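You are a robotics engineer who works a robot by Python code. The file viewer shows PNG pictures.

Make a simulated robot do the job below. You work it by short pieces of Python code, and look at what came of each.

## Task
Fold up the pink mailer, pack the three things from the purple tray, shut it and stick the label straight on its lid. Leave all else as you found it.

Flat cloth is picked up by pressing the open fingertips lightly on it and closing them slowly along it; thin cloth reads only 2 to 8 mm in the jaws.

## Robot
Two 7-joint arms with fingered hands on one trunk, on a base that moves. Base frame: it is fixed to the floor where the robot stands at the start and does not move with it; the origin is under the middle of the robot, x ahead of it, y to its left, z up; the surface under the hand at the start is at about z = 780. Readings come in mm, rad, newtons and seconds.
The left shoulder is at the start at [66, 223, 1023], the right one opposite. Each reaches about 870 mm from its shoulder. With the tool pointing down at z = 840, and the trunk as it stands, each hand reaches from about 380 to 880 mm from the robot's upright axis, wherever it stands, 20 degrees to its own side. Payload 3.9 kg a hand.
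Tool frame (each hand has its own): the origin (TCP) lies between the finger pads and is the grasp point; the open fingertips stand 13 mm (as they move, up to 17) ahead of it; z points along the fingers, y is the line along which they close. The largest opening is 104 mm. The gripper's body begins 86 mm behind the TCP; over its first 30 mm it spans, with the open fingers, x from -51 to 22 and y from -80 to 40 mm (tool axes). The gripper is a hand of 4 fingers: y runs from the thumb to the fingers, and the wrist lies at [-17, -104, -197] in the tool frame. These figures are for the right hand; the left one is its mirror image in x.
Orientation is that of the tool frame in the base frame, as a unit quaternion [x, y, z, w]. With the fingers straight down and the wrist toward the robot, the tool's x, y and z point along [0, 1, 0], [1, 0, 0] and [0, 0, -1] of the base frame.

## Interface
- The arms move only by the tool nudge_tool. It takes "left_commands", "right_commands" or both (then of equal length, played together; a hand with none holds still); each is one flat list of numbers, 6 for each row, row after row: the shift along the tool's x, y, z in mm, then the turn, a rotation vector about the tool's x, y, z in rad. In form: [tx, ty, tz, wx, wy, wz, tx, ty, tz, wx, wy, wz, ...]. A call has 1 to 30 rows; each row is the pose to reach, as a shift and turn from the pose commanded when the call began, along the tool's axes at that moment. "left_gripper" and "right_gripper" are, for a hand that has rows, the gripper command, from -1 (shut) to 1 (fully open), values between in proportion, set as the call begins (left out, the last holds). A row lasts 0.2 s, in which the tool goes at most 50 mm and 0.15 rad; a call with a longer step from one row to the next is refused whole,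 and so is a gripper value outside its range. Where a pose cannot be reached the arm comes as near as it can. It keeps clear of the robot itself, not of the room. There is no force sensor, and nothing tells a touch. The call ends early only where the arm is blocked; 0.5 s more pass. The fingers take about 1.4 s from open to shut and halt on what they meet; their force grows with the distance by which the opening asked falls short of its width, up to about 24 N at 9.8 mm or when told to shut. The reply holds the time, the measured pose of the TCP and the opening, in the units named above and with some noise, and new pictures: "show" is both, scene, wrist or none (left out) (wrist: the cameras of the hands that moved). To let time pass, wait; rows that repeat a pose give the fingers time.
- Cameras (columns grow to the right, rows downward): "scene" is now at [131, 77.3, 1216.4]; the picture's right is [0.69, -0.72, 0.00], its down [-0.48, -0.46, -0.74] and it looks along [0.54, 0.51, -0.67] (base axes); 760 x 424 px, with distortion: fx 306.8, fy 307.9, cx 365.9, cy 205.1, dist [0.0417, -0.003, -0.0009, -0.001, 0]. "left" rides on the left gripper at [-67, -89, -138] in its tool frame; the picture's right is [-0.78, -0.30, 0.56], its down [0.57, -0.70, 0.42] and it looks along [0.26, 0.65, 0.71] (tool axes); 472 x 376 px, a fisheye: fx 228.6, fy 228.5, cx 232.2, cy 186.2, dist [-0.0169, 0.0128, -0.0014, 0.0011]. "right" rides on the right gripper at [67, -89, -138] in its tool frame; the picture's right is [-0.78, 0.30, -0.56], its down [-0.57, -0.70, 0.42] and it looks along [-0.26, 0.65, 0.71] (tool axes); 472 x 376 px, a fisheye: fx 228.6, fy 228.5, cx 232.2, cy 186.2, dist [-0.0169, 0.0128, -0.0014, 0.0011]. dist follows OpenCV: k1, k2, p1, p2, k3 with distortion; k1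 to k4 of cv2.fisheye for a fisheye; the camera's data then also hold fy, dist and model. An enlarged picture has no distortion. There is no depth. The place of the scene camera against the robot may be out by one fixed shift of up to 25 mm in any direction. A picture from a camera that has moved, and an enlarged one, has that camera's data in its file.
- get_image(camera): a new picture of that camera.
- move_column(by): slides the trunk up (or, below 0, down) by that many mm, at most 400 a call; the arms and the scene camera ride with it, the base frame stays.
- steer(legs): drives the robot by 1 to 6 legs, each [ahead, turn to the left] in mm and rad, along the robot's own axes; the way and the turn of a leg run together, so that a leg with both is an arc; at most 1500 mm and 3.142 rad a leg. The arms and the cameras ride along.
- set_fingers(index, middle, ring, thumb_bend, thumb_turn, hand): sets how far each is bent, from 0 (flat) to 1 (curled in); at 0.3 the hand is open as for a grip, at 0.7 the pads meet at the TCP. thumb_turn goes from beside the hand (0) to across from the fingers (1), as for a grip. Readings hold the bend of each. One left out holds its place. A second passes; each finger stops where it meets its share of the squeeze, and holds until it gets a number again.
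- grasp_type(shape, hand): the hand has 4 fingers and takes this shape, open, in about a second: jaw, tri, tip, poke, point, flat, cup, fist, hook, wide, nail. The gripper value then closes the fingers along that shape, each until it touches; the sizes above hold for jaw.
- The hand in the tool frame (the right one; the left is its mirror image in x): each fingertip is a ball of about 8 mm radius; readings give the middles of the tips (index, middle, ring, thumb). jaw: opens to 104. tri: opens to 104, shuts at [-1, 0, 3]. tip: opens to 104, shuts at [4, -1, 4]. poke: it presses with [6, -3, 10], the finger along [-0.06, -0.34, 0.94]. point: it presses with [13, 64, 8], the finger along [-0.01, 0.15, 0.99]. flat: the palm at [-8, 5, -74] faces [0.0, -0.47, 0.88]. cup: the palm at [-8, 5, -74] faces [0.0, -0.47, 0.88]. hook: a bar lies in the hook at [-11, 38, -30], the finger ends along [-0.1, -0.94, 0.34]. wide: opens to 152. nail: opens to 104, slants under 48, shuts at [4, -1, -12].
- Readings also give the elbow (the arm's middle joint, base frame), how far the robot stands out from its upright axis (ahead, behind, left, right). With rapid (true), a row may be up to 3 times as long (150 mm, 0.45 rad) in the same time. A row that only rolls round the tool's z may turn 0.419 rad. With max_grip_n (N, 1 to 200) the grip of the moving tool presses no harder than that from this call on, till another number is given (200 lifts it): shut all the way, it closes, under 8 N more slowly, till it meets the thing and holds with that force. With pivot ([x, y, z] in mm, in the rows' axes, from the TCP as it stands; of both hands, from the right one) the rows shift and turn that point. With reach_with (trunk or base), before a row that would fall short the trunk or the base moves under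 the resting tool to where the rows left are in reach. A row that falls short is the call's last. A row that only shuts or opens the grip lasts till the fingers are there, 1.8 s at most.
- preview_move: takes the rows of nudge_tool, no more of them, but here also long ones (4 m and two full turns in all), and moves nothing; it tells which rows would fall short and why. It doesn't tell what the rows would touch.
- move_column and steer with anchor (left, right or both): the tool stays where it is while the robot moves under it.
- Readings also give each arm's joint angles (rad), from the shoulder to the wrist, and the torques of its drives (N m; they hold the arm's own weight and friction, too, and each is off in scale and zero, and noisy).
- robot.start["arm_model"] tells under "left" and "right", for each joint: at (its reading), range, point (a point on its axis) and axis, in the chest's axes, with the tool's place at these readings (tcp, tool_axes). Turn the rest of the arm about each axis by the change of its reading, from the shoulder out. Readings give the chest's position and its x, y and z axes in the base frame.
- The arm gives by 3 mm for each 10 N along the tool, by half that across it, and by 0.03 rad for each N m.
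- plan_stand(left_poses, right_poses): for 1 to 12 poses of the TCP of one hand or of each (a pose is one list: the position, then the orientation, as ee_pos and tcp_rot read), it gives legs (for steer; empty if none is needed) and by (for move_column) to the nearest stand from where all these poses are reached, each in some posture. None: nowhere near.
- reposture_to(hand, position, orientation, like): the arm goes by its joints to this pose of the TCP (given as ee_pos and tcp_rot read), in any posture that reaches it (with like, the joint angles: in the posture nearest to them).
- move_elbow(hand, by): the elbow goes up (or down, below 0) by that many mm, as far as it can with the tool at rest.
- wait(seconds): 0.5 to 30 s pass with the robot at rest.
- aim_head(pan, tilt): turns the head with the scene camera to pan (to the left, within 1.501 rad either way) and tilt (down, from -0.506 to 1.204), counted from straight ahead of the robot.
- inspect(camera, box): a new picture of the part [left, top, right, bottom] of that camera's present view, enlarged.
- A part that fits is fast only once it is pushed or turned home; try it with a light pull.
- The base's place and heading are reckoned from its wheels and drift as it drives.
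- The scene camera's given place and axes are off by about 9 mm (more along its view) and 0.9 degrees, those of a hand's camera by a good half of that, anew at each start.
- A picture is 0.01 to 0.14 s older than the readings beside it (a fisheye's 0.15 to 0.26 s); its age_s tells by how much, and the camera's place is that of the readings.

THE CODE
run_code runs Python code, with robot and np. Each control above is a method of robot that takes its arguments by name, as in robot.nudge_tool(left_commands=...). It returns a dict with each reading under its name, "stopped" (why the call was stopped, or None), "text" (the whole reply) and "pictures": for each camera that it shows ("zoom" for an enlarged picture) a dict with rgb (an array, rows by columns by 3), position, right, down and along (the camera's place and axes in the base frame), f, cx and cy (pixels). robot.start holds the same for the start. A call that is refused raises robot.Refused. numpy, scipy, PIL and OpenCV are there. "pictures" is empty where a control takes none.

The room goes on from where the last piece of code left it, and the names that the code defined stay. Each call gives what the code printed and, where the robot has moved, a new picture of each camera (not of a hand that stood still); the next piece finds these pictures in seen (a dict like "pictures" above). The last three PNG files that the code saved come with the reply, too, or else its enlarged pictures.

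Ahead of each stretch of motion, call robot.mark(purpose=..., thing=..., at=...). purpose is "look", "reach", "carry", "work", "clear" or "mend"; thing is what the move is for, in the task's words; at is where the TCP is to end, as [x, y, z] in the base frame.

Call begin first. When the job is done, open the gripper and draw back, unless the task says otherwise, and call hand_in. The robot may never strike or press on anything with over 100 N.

Request:
begin()

```text
The code runs in /workdir/runs/start0.
time_s: 0.0
left_ee_pos: [357.9, 507.6, 965.2]
left_tcp_rot: [0.707, 0.707, 0.0, 0.0]
left_finger_gap: 103.8
left_shape: jaw
left_bend: [0.3, 0.3, 0.3, 0.3, 0.98]
left_fingertips: [[-12.7, 58.8, 2.9], [11.0, 59.8, 4.6], [34.8, 60.4, -0.2], [0.0, -60.0, 1.5]]
left_joint angles: [-0.209, 0.988, 1.016, 2.248, 1.365, -1.857, 0.133]
left_joint torques: [4.27, 9.99, 4.1, 2.59, -0.71, 0.5, 0.06]
left_elbow: [37.3, 478.9, 887.5]
right_ee_pos: [497.4, 90.3, 947.0]
right_tcp_rot: [0.707, 0.708, 0.0, 0.0]
right_finger_gap: 103.9
right_shape: jaw
right_bend: [0.3, 0.3, 0.3, 0.3, 0.98]
right_fingertips: [[12.1, 59.5, 3.3], [-11.3, 59.3, 3.7], [-34.8, 59.0, 0.1], [0.6, -59.7, 0.9]]
right_joint angles: [1.744, 0.648, -1.164, 1.679, -1.932, 1.599, -1.768]
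right_joint torques: [14.93, 5.43, 8.28, -2.19, -0.12, -0.2, 0.3]
right_elbow: [365.6, -267.1, 1123.9]
trunk travel left (down, up): [-475.0, 465.0]
robot x, y, heading: [3.7, -0.2, 0.0]
stands out: [574.0, 235.0, 562.0, 327.0]
chest position: [0.3, -0.5, 1023.1]
chest axes: [[1.0, 0.0, -0.0001], [0.0, 1.0, -0.0002], [0.0001, 0.0002, 1.0]]
head pan, tilt: [0.763, 0.731]
at 0 s; pictures: scene, right, left
```

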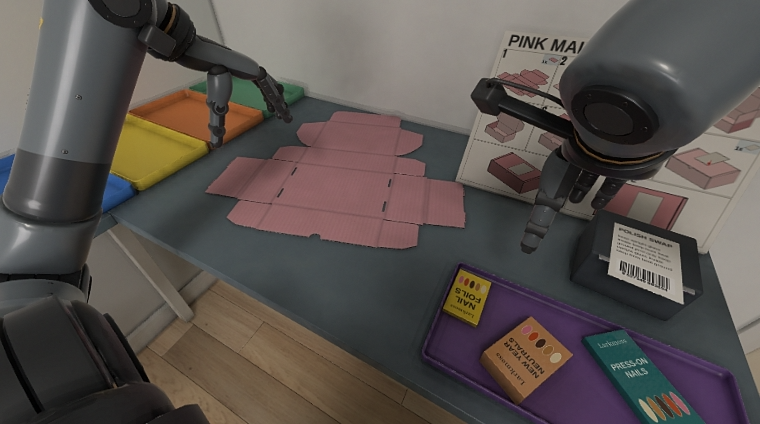

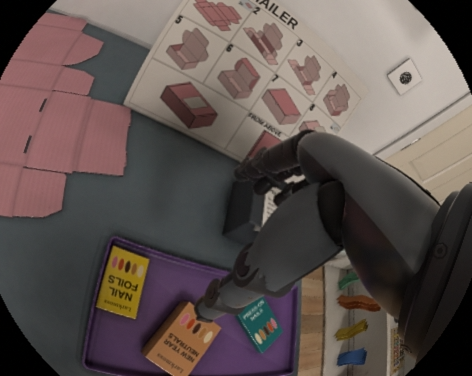

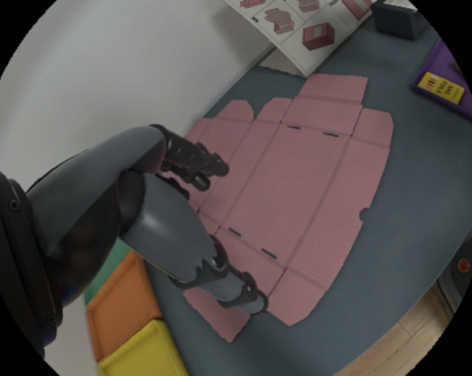

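```python
import numpy as np, cv2, os
from PIL import Image
print(robot.start.keys())
for k,v in robot.start['pictures'].items():
    print(k,{a:(b if a!='rgb' else b.shape) for a,b in v.items()})
print(robot.start['arm_model'])
r=robot.inspect(camera='right',box=[120,0,370,170])
print(r['text'])
r=robot.inspect(camera='scene',box=[450,20,760,260])
r=robot.inspect(camera='scene',box=[195,100,480,260])
print({a:(b if a!='rgb' else b.shape) for a,b in r['pictures']['zoom'].items()})
```

```text
dict_keys(['stopped', 'text', 'time_s', 'left_ee_pos', 'left_tcp_rot', 'left_finger_gap', 'left_shape', 'left_bend', 'left_fingertips', 'left_joint angles', 'left_joint torques', 'left_elbow', 'right_ee_pos', 'right_tcp_rot', 'right_finger_gap', 'right_shape', 'right_bend', 'right_fingertips', 'right_joint angles', 'right_joint torques', 'right_elbow', 'trunk travel left (down, up)', 'robot x, y, heading', 'stands out', 'chest position', 'chest axes', 'head pan, tilt', 'pictures', 'arm_model'])
scene {'position': array([ 131. ,   77.3, 1216.4]), 'right': array([ 0.6906, -0.7232,  0.    ]), 'down': array([-0.4835, -0.4618, -0.7436]), 'along': array([ 0.5378,  0.5135, -0.6686]), 'f': 306.8, 'cx': 365.9, 'cy': 205.1, 'fy': 307.9, 'dist': array([ 0.0417, -0.003 , -0.0009, -0.001 ,  0.    ]), 'model': 'radial', 'age_s': 0.04, 'rgb': (424, 760, 3)}
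right {'position': array([ 408. ,  157.2, 1084.2]), 'right': array([ 0.2956, -0.7751,  0.5585]), 'down': array([-0.6997, -0.5737, -0.4259]), 'along': array([ 0.6504, -0.2648, -0.7118]), 'f': 228.6, 'cx': 232.2, 'cy': 186.2, 'fy': 228.5, 'dist': array([-0.0169,  0.0128, -0.0014,  0.0011]), 'model': 'fisheye', 'age_s': 0.223, 'rgb': (376, 472, 3)}
left {'position': array([ 269. ,  442.3, 1102.9]), 'right': array([-0.2965, -0.7763, -0.5562]), 'down': array([-0.702 ,  0.5721, -0.4241]), 'along': array([ 0.6474,  0.2646, -0.7147]), 'f': 228.6, 'cx': 232.2, 'cy': 186.2, 'fy': 228.5, 'dist': array([-0.0169,  0.0128, -0.0014,  0.0011]), 'model': 'fisheye', 'age_s': 0.17, 'rgb': (376, 472, 3)}
{'left': {'at': [-0.20944, 0.98786, 1.01648, 2.24798, 1.36467, -1.8572, 0.13317], 'range': [[-1.15192, 2.96706], [-0.40143, 2.56563], [-2.56563, 2.56563], [0.03491, 2.51327], [-2.86234, 2.86234], [-2.00713, 2.00713], [-3.00197, 3.00197]], 'point': [[69.9, 153.4, 0.1], [65.6, 222.7, 0.5], [51.7, 294.7, -45.8], [37.8, 477.7, -136.2], [110.1, 492.5, -50.5], [253.2, 524.0, 139.3], [286.3, 524.0, 95.4]], 'axis': [[0.0, -0.9553, -0.2957], [0.9782, 0.0615, -0.1985], [0.1605, -0.83, 0.5342], [0.7623, -0.2395, -0.6012], [-0.5892, 0.1275, -0.7979], [-0.1061, -0.9911, -0.08], [-0.6019, -0.0001, 0.7986]], 'slides': [False, False, False, False, False, False, False], 'tcp': [357.6, 507.2, -57.2], 'tool_axes': [[0.0001, 1.0, 0.0001], [1.0, -0.0001, 0.0001], [0.0001, 0.0001, -1.0]]}, 'right': {'at': [1.74271, 0.64804, -1.16413, 1.67953, -1.93173, 1.59855, -1.76749], 'range': [[-1.15192, 2.96706], [-0.40143, 2.56563], [-2.56563, 2.56563], [0.03491, 2.51327], [-2.86234, 2.86234], [-2.00713, 2.00713], [-3.00197, 3.00197]], 'point': [[69.9, -153.7, 0.1], [90.1, -216.1, 23.0], [170.4, -240.3, 45.1], [365.1, -268.2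, 101.7], [408.5, -166.4, 125.0], [392.5, 72.8, 121.1], [425.6, 72.9, 77.2]], 'axis': [[0.0, -0.9554, 0.2954], [0.1712, -0.291, -0.9413], [0.9261, -0.2784, 0.2545], [-0.2902, -0.0949, 0.9522], [0.1391, 0.9803, 0.14], [-0.7833, 0.1954, -0.5902], [0.6019, 0.0005, -0.7986]], 'slides': [False, False, False, False, False, False, False], 'tcp': [496.9, 89.7, -75.4], 'tool_axes': [[-0.0003, 1.0, 0.0003], [1.0, 0.0003, 0.0], [0.0, 0.0003, -1.0]]}}
1.22 times; it has an f, cx and cy of its own
{'position': array([ 131. ,   77.3, 1216.4]), 'right': array([ 0.6906, -0.7232,  0.    ]), 'down': array([-0.4835, -0.4618, -0.7436]), 'along': array([ 0.5378,  0.5135, -0.6686]), 'f': 814.7, 'cx': 452.8, 'cy': 276.3, 'age_s': 0.04, 'rgb': (422, 760, 3)}
at 0 s; pictures: 002_zoom.png, 003_zoom.png, 004_zoom.png
```

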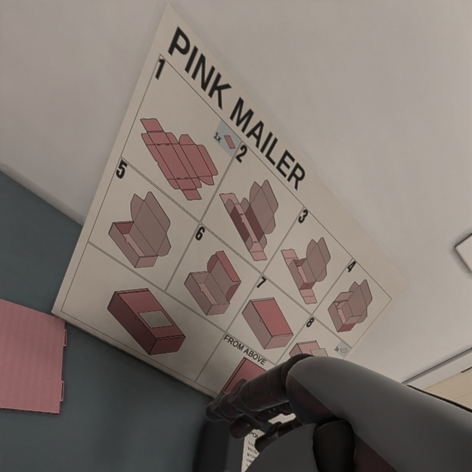

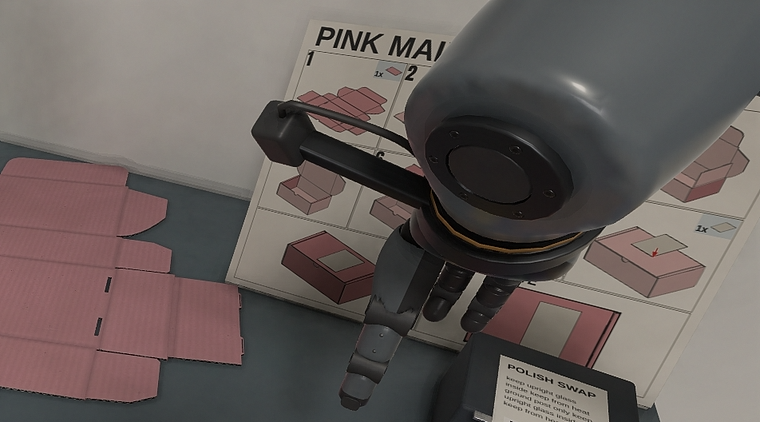

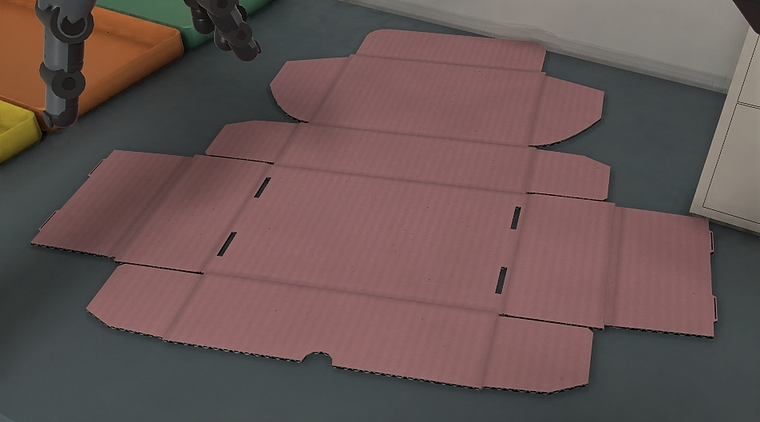

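```python
def save(img,name,scale=1):
    im=Image.fromarray(np.asarray(img).astype(np.uint8))
    if scale!=1: im=im.resize((int(im.width*scale),int(im.height*scale)),Image.LANCZOS)
    im.save(name)
def zoom(cam,box):
    return robot.inspect(camera=cam,box=box)['pictures']['zoom']
boxes={'1':[185,-10,250,45],'2':[235,15,295,75],'3':[275,45,335,105],'4':[310,70,365,125],'5':[160,20,220,80],'6':[210,50,270,110],'7':[255,75,310,130],'big':[155,70,225,135]}
ims=[]
for k,b in boxes.items():
    b=[max(0,x) for x in b]
    z=zoom('right',b); ims.append(cv2.resize(z['rgb'],(472,472)))
save(np.vstack([np.hstack(ims[0:2]),np.hstack(ims[2:4])]),'a.png',1.4)
save(np.vstack([np.hstack(ims[4:6]),np.hstack(ims[6:8])]),'b.png',1.4)
```

```text
at 0 s; pictures: a.png, b.png
```

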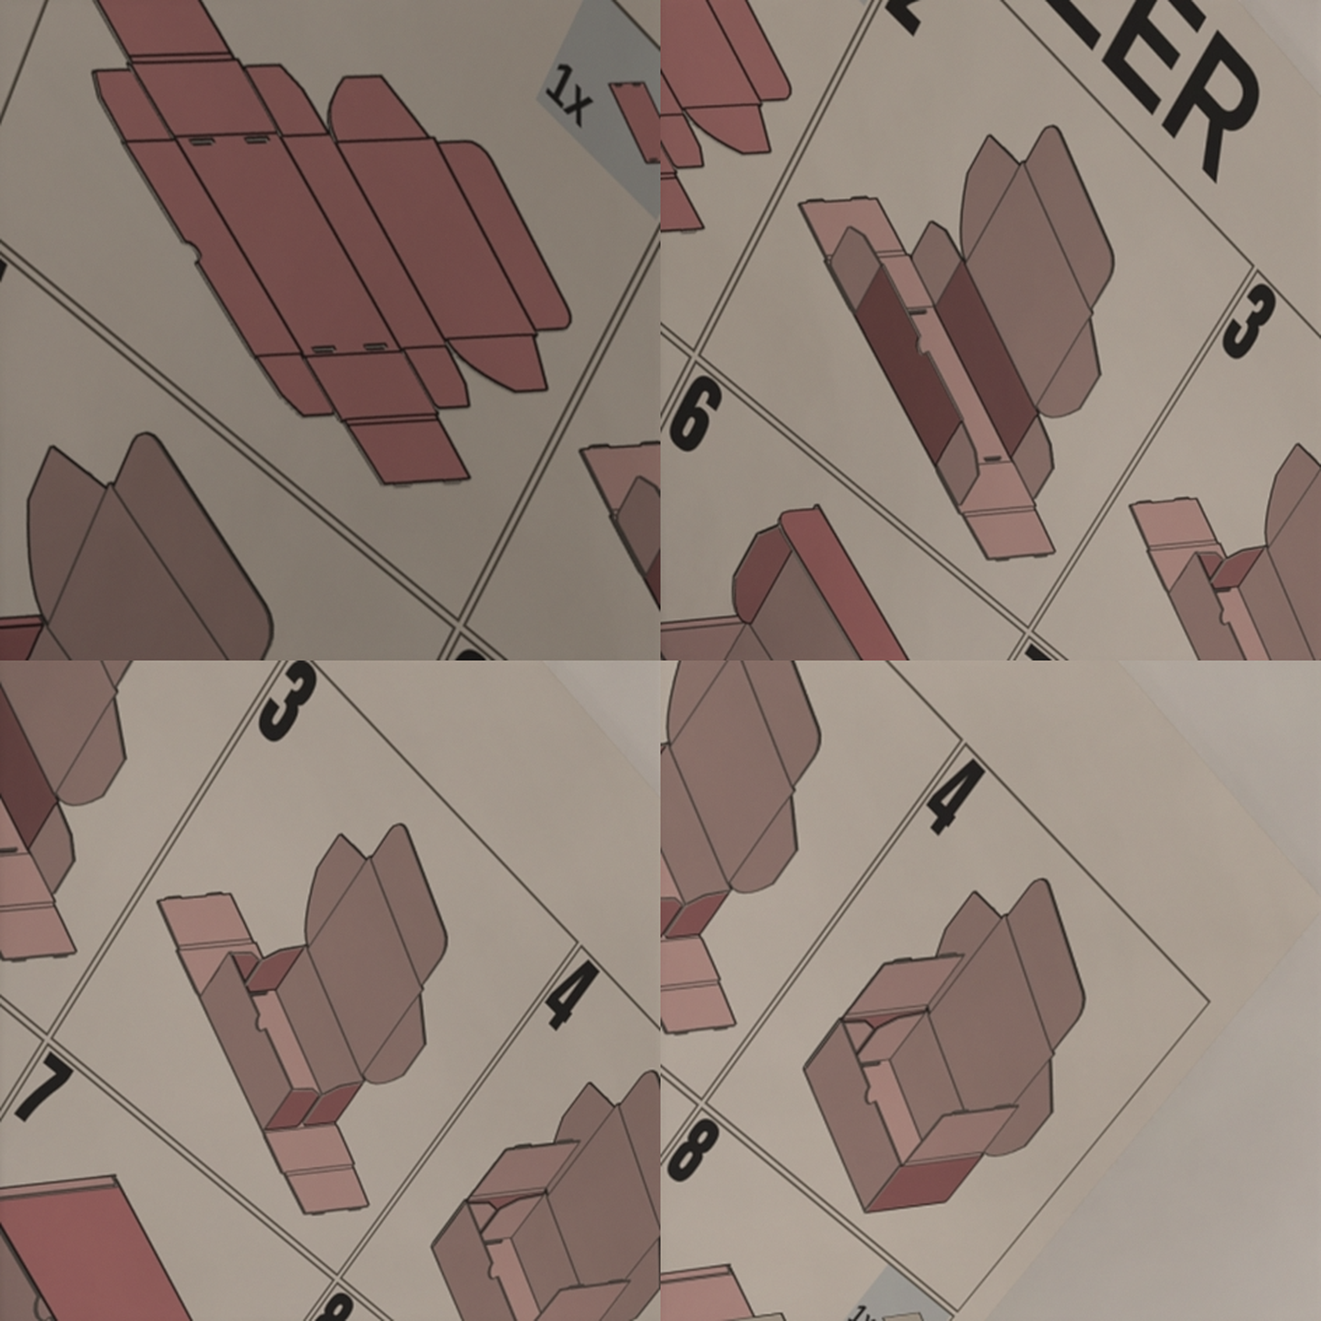

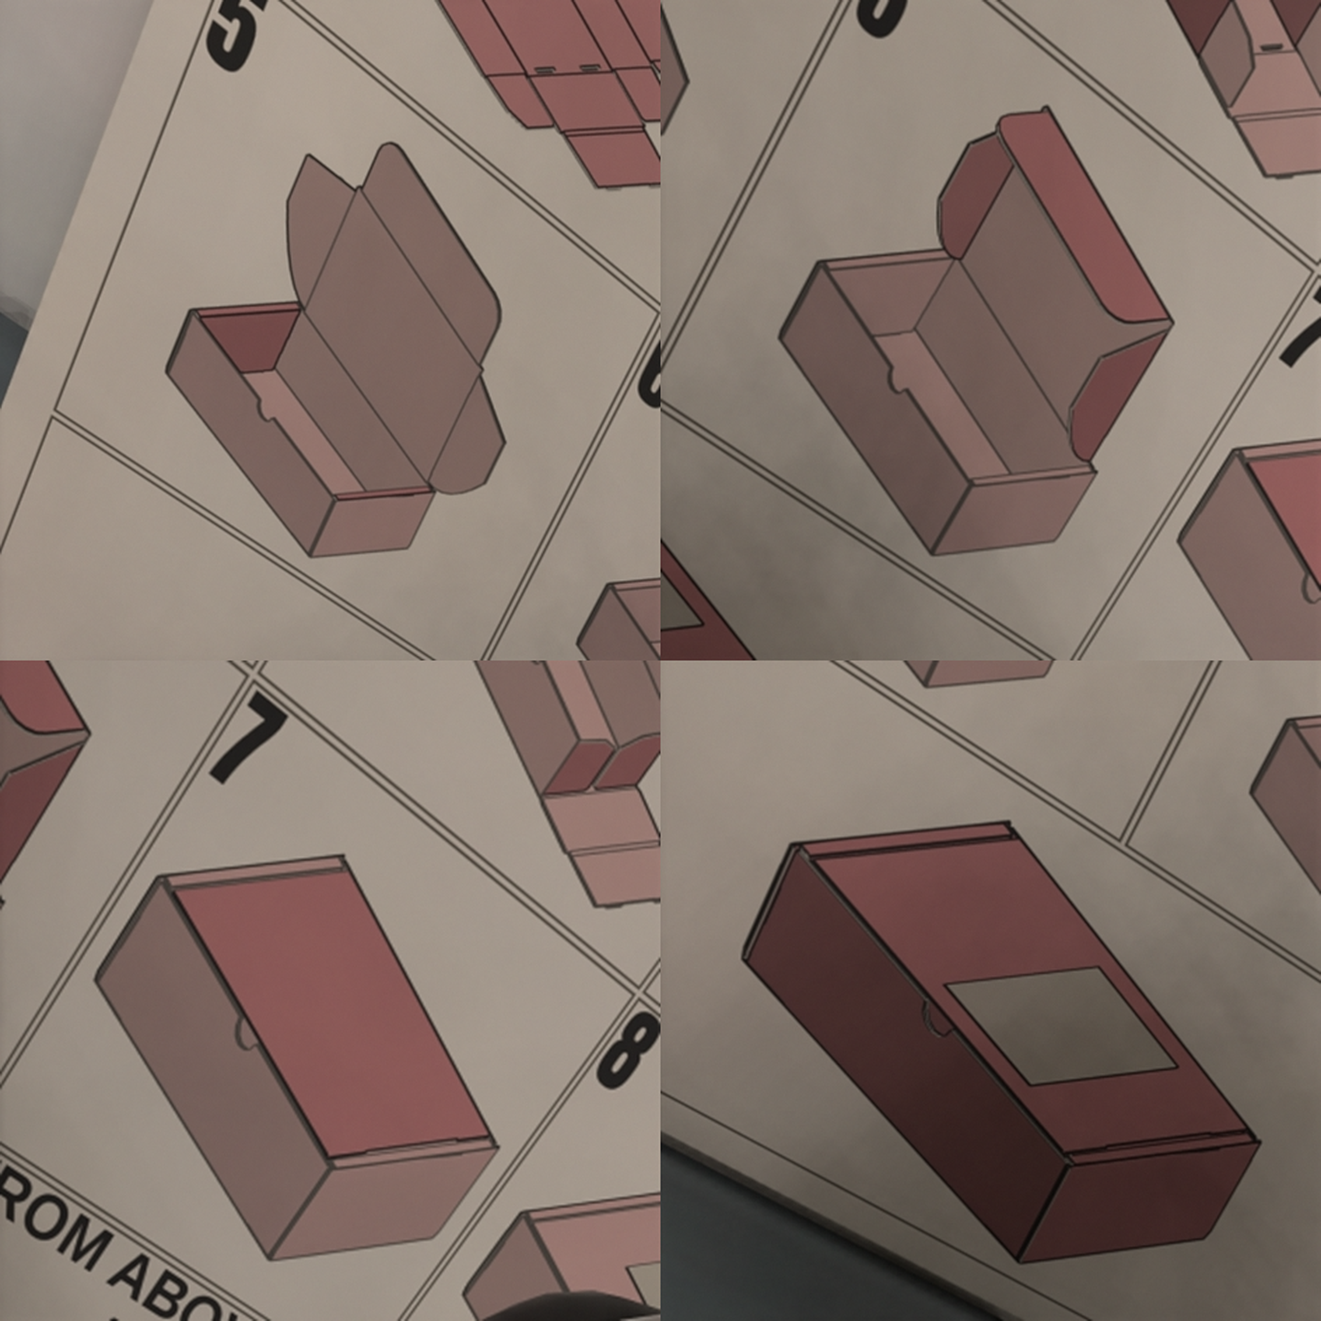

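```python
from scipy.spatial.transform import Rotation as Rot
from scipy.optimize import least_squares
def proj(c,P):
    P=np.asarray(P,float); d=P-c['position']
    x=d@c['right']; y=d@c['down']; z=d@c['along']
    fx=c['f']; fy=c.get('fy',fx); m=c.get('model',None)
    if m=='fisheye':
        r=np.hypot(x,y)+1e-9; th=np.arctan2(r,z); k=c['dist']
        td=th*(1+k[0]*th**2+k[1]*th**4+k[2]*th**6+k[3]*th**8)
        u=td*x/r; v=td*y/r
    else:
        z=np.where(z>1,z,1)
        u=x/z; v=y/z
        if m is not None and 'dist' in c:
            k1,k2,p1,p2,k3=c['dist']; r2=np.minimum(u*u+v*v,4)
            s=1+k1*r2+k2*r2**2+k3*r2**3
            u,v=u*s+2*p1*u*v+p2*(r2+2*u*u), v*s+p1*(r2+2*v*v)+2*p2*u*v
    return np.stack([c['cx']+fx*u,c['cy']+fy*v],-1)
def ray(c,px):
    fx=c['f']; fy=c.get('fy',fx); m=c.get('model',None)
    K=np.array([[fx,0,c['cx']],[0,fy,c['cy']],[0,0,1.]])
    if m=='fisheye':
        u=(px[0]-c['cx'])/fx; v=(px[1]-c['cy'])/fy; td=np.hypot(u,v)+1e-12; th=td; k=c['dist']
        for i in range(20): th=td/(1+k[0]*th**2+k[1]*th**4+k[2]*th**6+k[3]*th**8)
        d=np.array([np.sin(th)*u/td,np.sin(th)*v/td,np.cos(th)])
    elif m is not None and 'dist' in c:
        p=cv2.undistortPoints(np.array([[px]],float),K,np.array(c['dist']))[0,0]; d=np.array([p[0],p[1],1])
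    else:
        d=np.array([(px[0]-c['cx'])/fx,(px[1]-c['cy'])/fy,1])
    w=d[0]*c['right']+d[1]*c['down']+d[2]*c['along']
    return w/np.linalg.norm(w)
def onz(c,px,z):
    w=ray(c,px); t=(z-c['position'][2])/w[2]; return c['position']+t*w
def tri(obs):
    A=np.zeros((3,3)); b=np.zeros(3)
    for c,px in obs:
        w=ray(c,px); M=np.eye(3)-np.outer(w,w); A+=M; b+=M@c['position']
    P=np.linalg.solve(A,b)
    return P,[float(np.linalg.norm(np.cross(P-c['position'],ray(c,px)))) for c,px in obs]
def ortho(c,z,x0,x1,y0,y1,s=1.0,grid=50):
    # up = +x, left = +y
    xs=np.arange(x1,x0,-1/s); ys=np.arange(y1,y0,-1/s)
    X,Y=np.meshgrid(xs,ys,indexing='ij')
    uv=proj(c,np.stack([X,Y,np.full_like(X,z)],-1)).astype(np.float32)
    im=cv2.remap(c['rgb'],uv[...,0],uv[...,1],cv2.INTER_CUBIC).copy()
    im=np.clip(im.astype(float)*1.4,0,255).astype(np.uint8)
    if grid:
        for x in np.arange(np.ceil(x0/grid)*grid,x1,grid):
            r=int((x1-x)*s); cv2.line(im,(0,r),(12,r),(255,255,0),1); cv2.putText(im,str(int(x)),(14,r+4),0,0.4,(255,255,0),1)
            for y in np.arange(np.ceil(y0/grid)*grid,y1,grid):
                cv2.drawMarker(im,(int((y1-y)*s),r),(0,255,255),cv2.MARKER_CROSS,5,1)
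        for y in np.arange(np.ceil(y0/grid)*grid,y1,grid):
            q=int((y1-y)*s); cv2.putText(im,str(int(y)),(q-12,12),0,0.4,(255,255,0),1)
    return im
S0=robot.start['pictures']
save(ortho(S0['scene'],780,100,800,-350,900,1.0),'a.png')
save(ortho(S0['left'],780,100,800,-350,900,1.0),'b.png')
save(ortho(S0['right'],780,100,800,-350,900,1.0),'c.png')
```

```text
at 0 s; pictures: a.png, b.png, c.png
```

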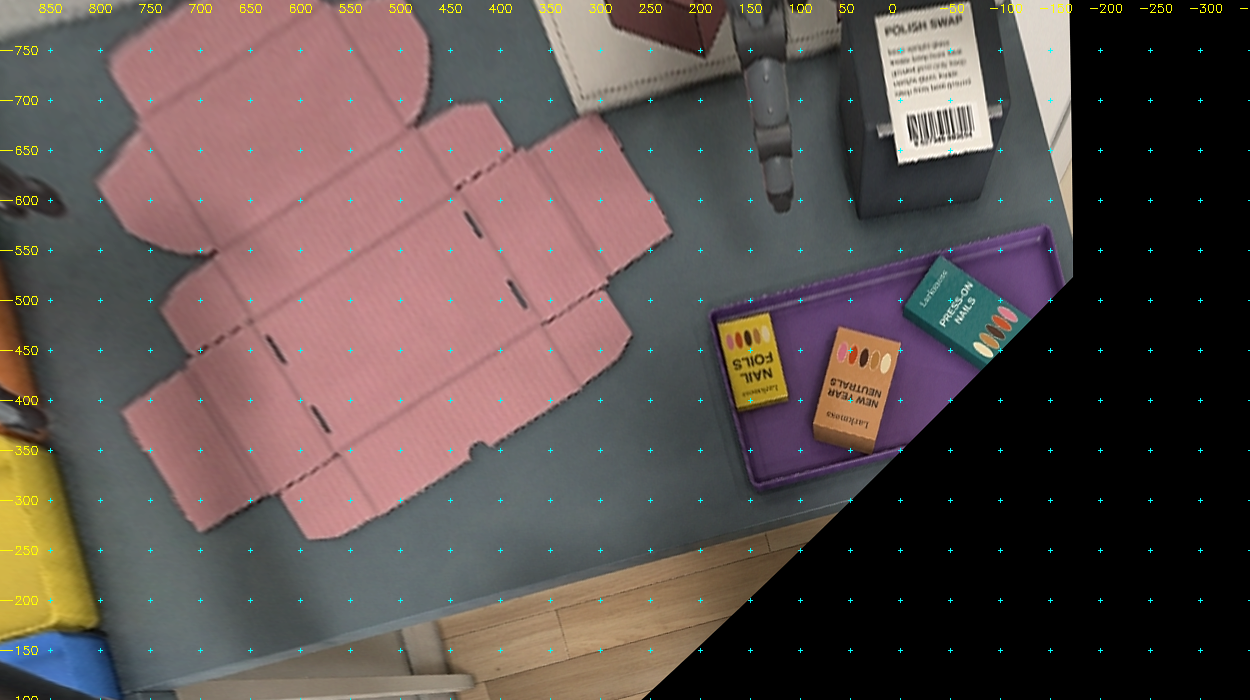

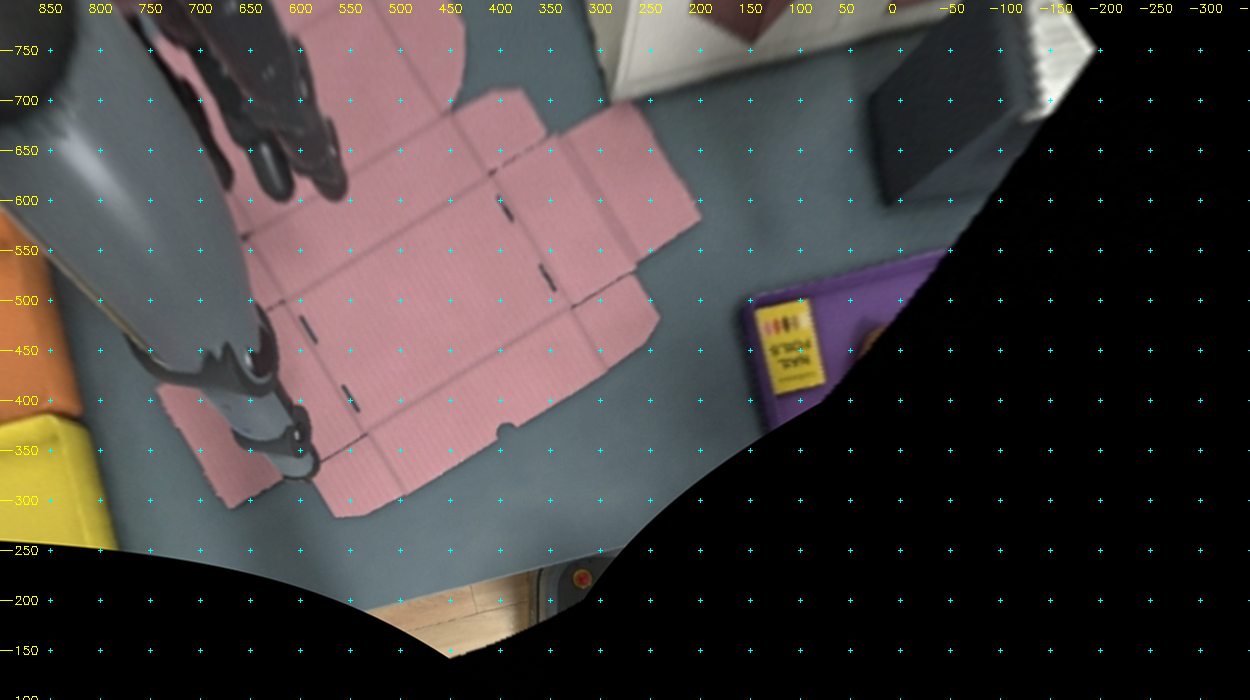

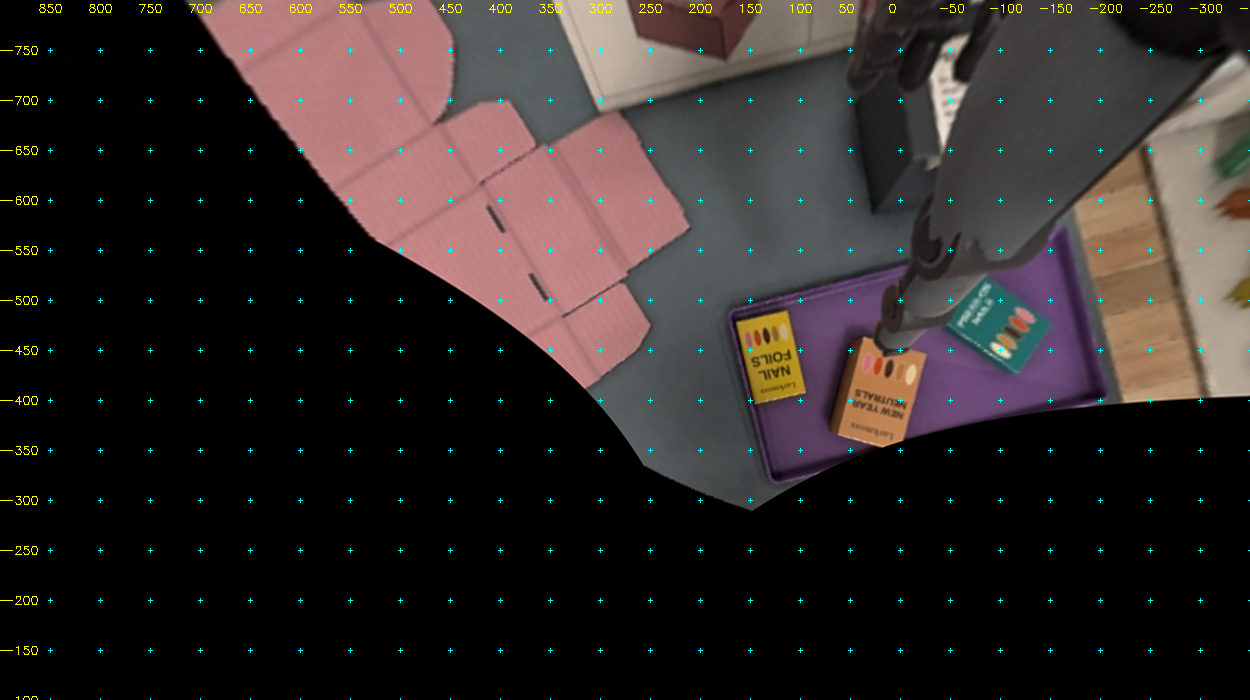

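```python
Z={}
Z['s1']=zoom('scene',[200,145,310,235]); Z['s2']=zoom('scene',[370,160,480,255]); Z['s3']=zoom('scene',[280,100,440,170])
def br(im,g=1.5): return np.clip(im.astype(float)*g,0,255).astype(np.uint8)
for k,n in zip(['s1','s2','s3'],'abc'):
    print(Z[k]['rgb'].shape); save(br(Z[k]['rgb']),n+'.png',1.6)
```

```text
(422, 760, 3)
(422, 760, 3)
(422, 760, 3)
at 0 s; pictures: a.png, b.png, c.png
```

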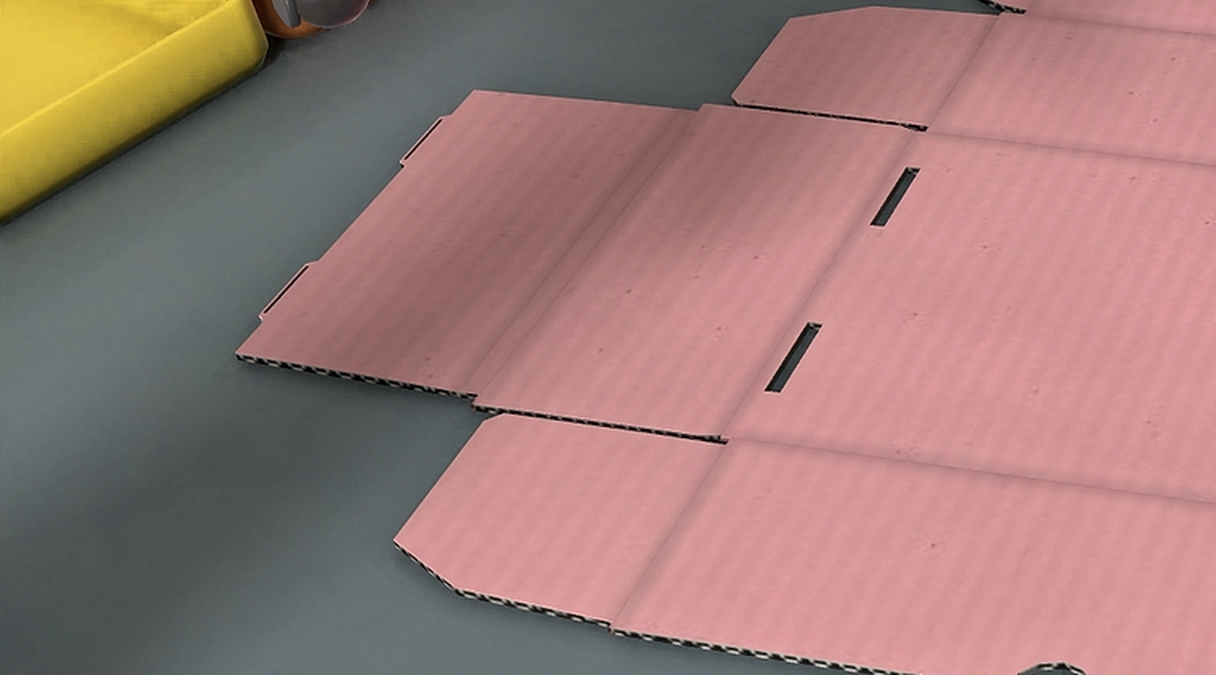

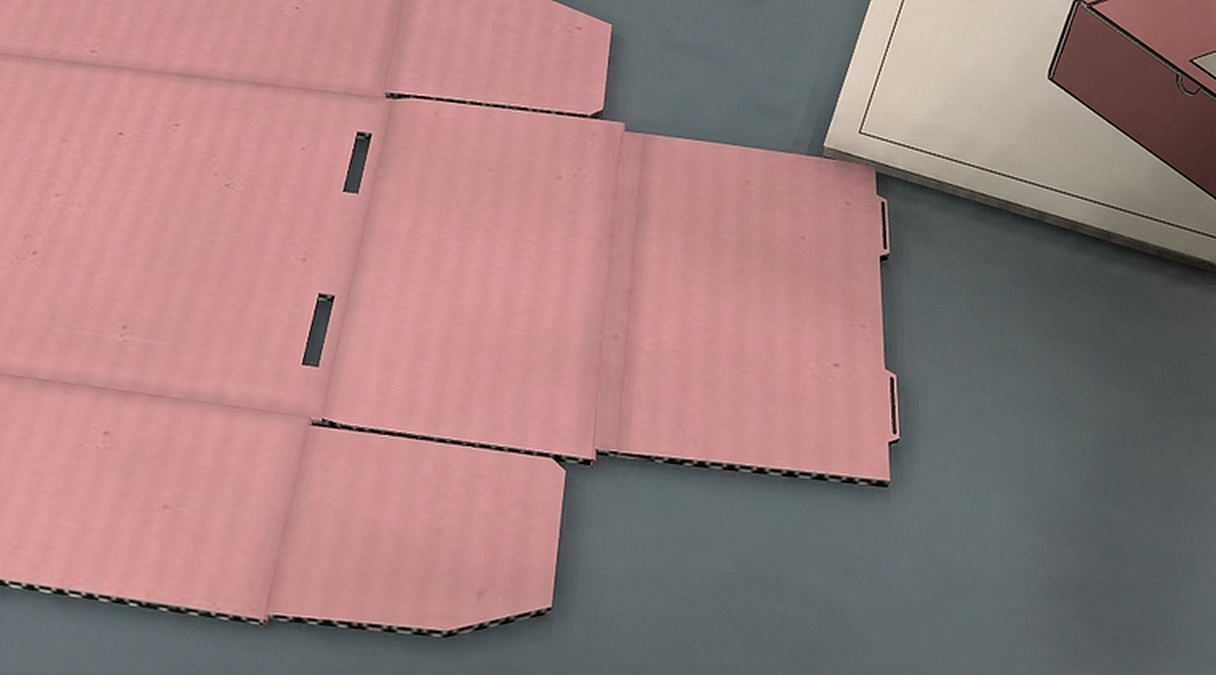

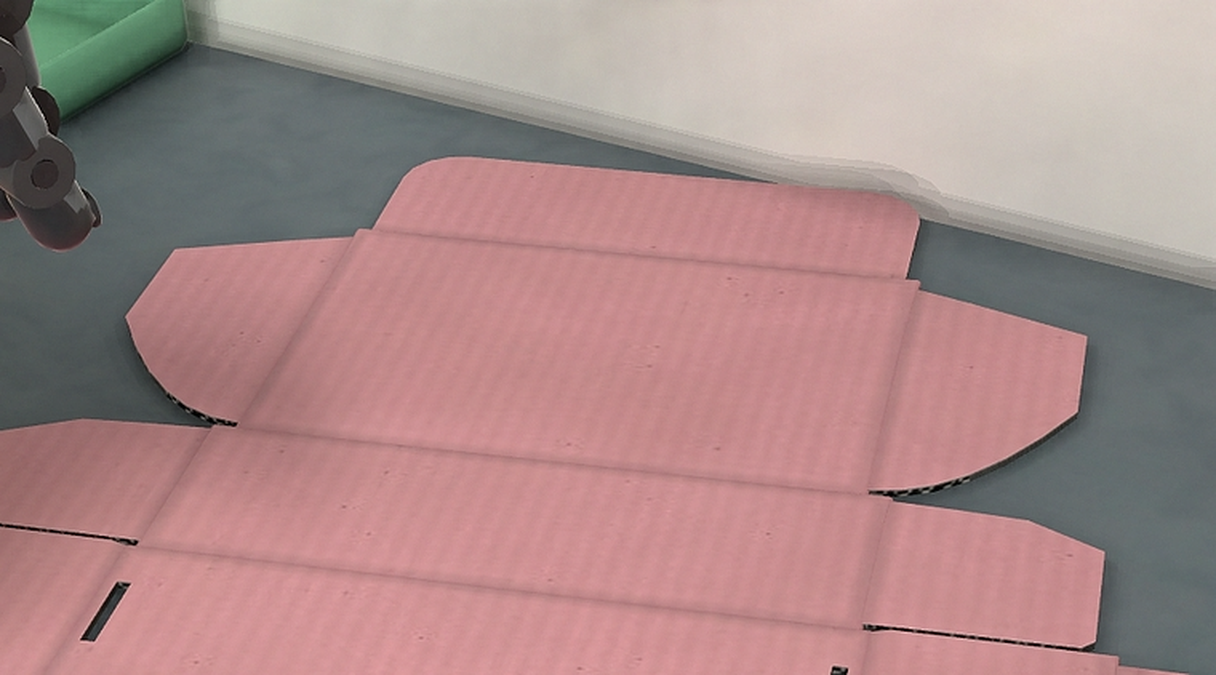

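```python
Z['s4']=zoom('scene',[560,200,720,330]); Z['s5']=zoom('scene',[140,20,310,160]); Z['s6']=zoom('scene',[500,130,660,260])
for k,n in zip(['s4','s5','s6'],'abc'):
    print(Z[k]['rgb'].shape); save(br(Z[k]['rgb'],1.8),n+'.png',1.4)
```

```text
(422, 760, 3)
(422, 760, 3)
(422, 760, 3)
at 0 s; pictures: a.png, b.png, c.png
```

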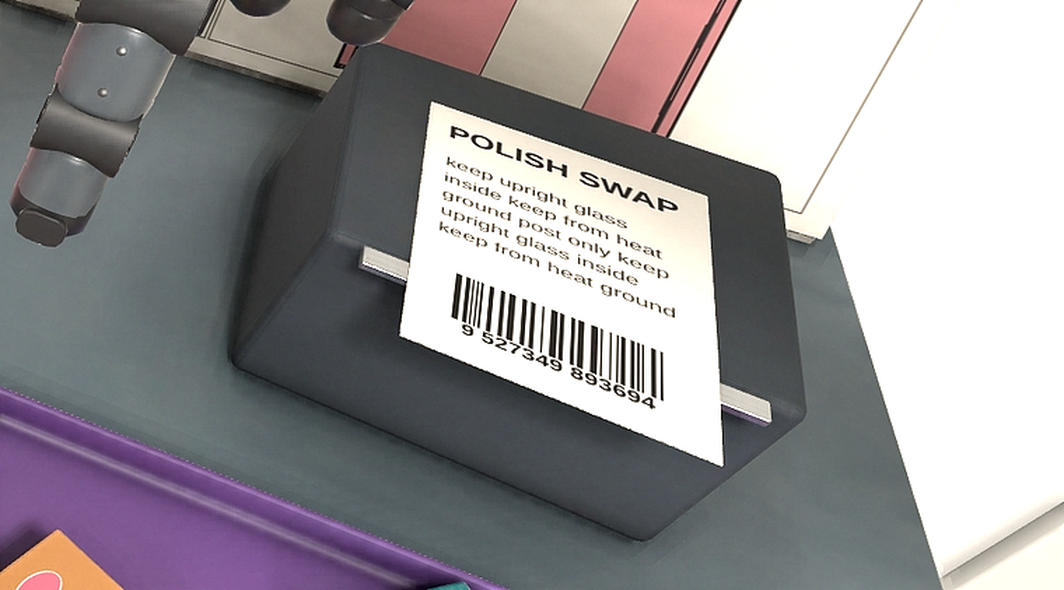

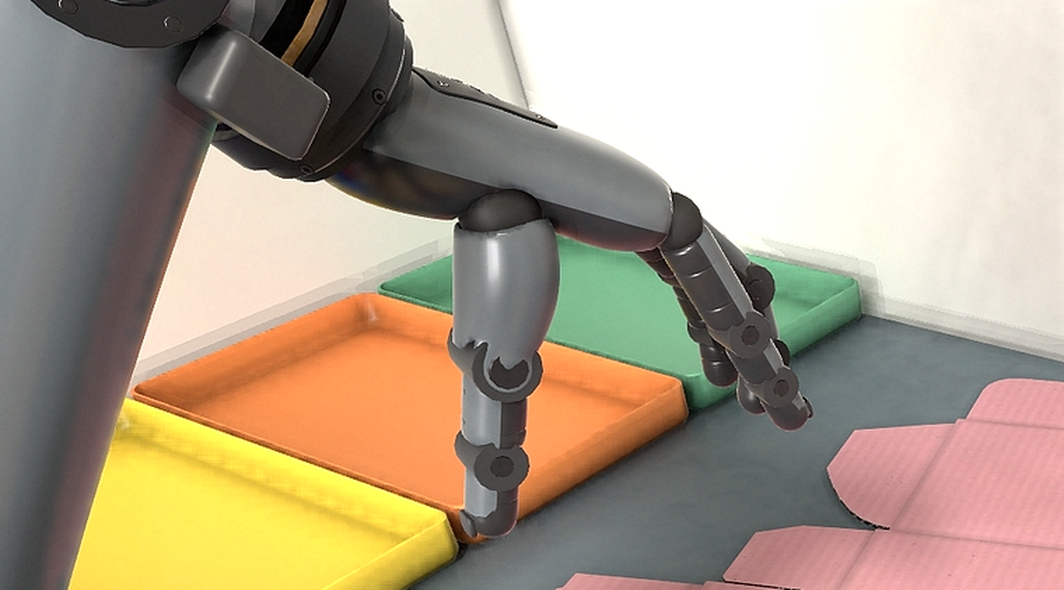

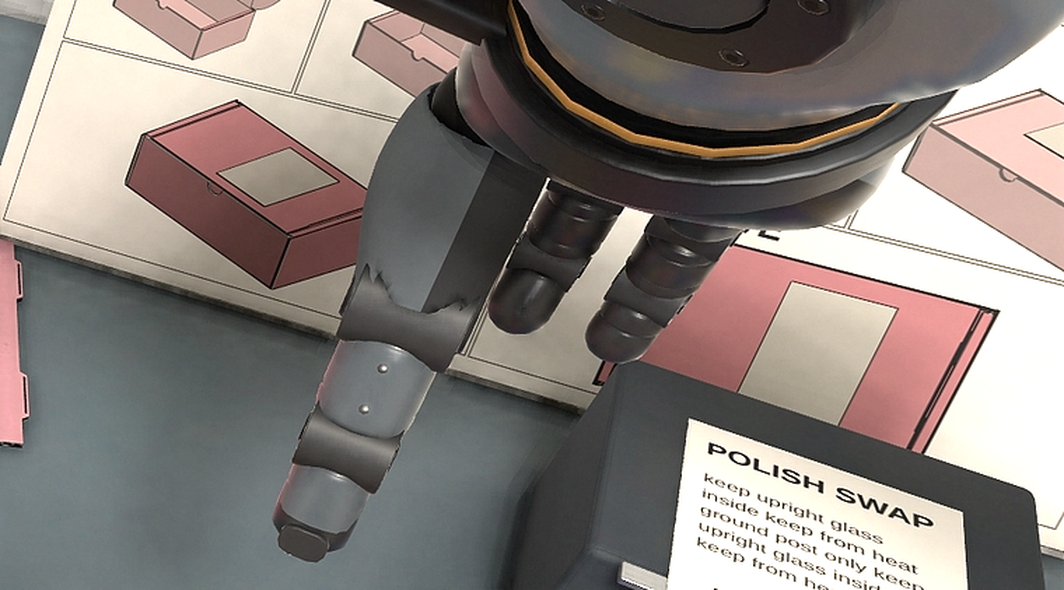

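```python
Z['l1']=zoom('left',[270,65,405,200]); Z['l2']=zoom('left',[180,200,350,350]); Z['r1']=zoom('right',[0,80,140,225]); Z['r2']=zoom('right',[0,0,120,110]); Z['l3']=zoom('left',[180,80,310,190])
for k in ['l1','l2','r1']: print(k,{a:(b if a!='rgb' else b.shape) for a,b in Z[k].items()})
for k,n in zip(['l1','l2','r1'],'abc'):
    save(br(Z[k]['rgb'],1.6),n+'.png',2)
```

```text
l1 {'position': array([ 269. ,  442.3, 1102.9]), 'right': array([-0.2965, -0.7763, -0.5562]), 'down': array([-0.702 ,  0.5721, -0.4241]), 'along': array([ 0.6474,  0.2646, -0.7147]), 'f': 509.3, 'cx': -85.3, 'cy': 412.0, 'age_s': 0.17, 'rgb': (472, 472, 3)}
l2 {'position': array([ 269. ,  442.3, 1102.9]), 'right': array([-0.2965, -0.7763, -0.5562]), 'down': array([-0.702 ,  0.5721, -0.4241]), 'along': array([ 0.6474,  0.2646, -0.7147]), 'f': 470.2, 'cx': 134.4, 'cy': -13.2, 'age_s': 0.17, 'rgb': (472, 472, 3)}
r1 {'position': array([ 408. ,  157.2, 1084.2]), 'right': array([ 0.2956, -0.7751,  0.5585]), 'down': array([-0.6997, -0.5737, -0.4259]), 'along': array([ 0.6504, -0.2648, -0.7118]), 'f': 328.0, 'cx': 613.2, 'cy': 330.8, 'age_s': 0.223, 'rgb': (472, 472, 3)}
at 0 s; pictures: a.png, b.png, c.png
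```

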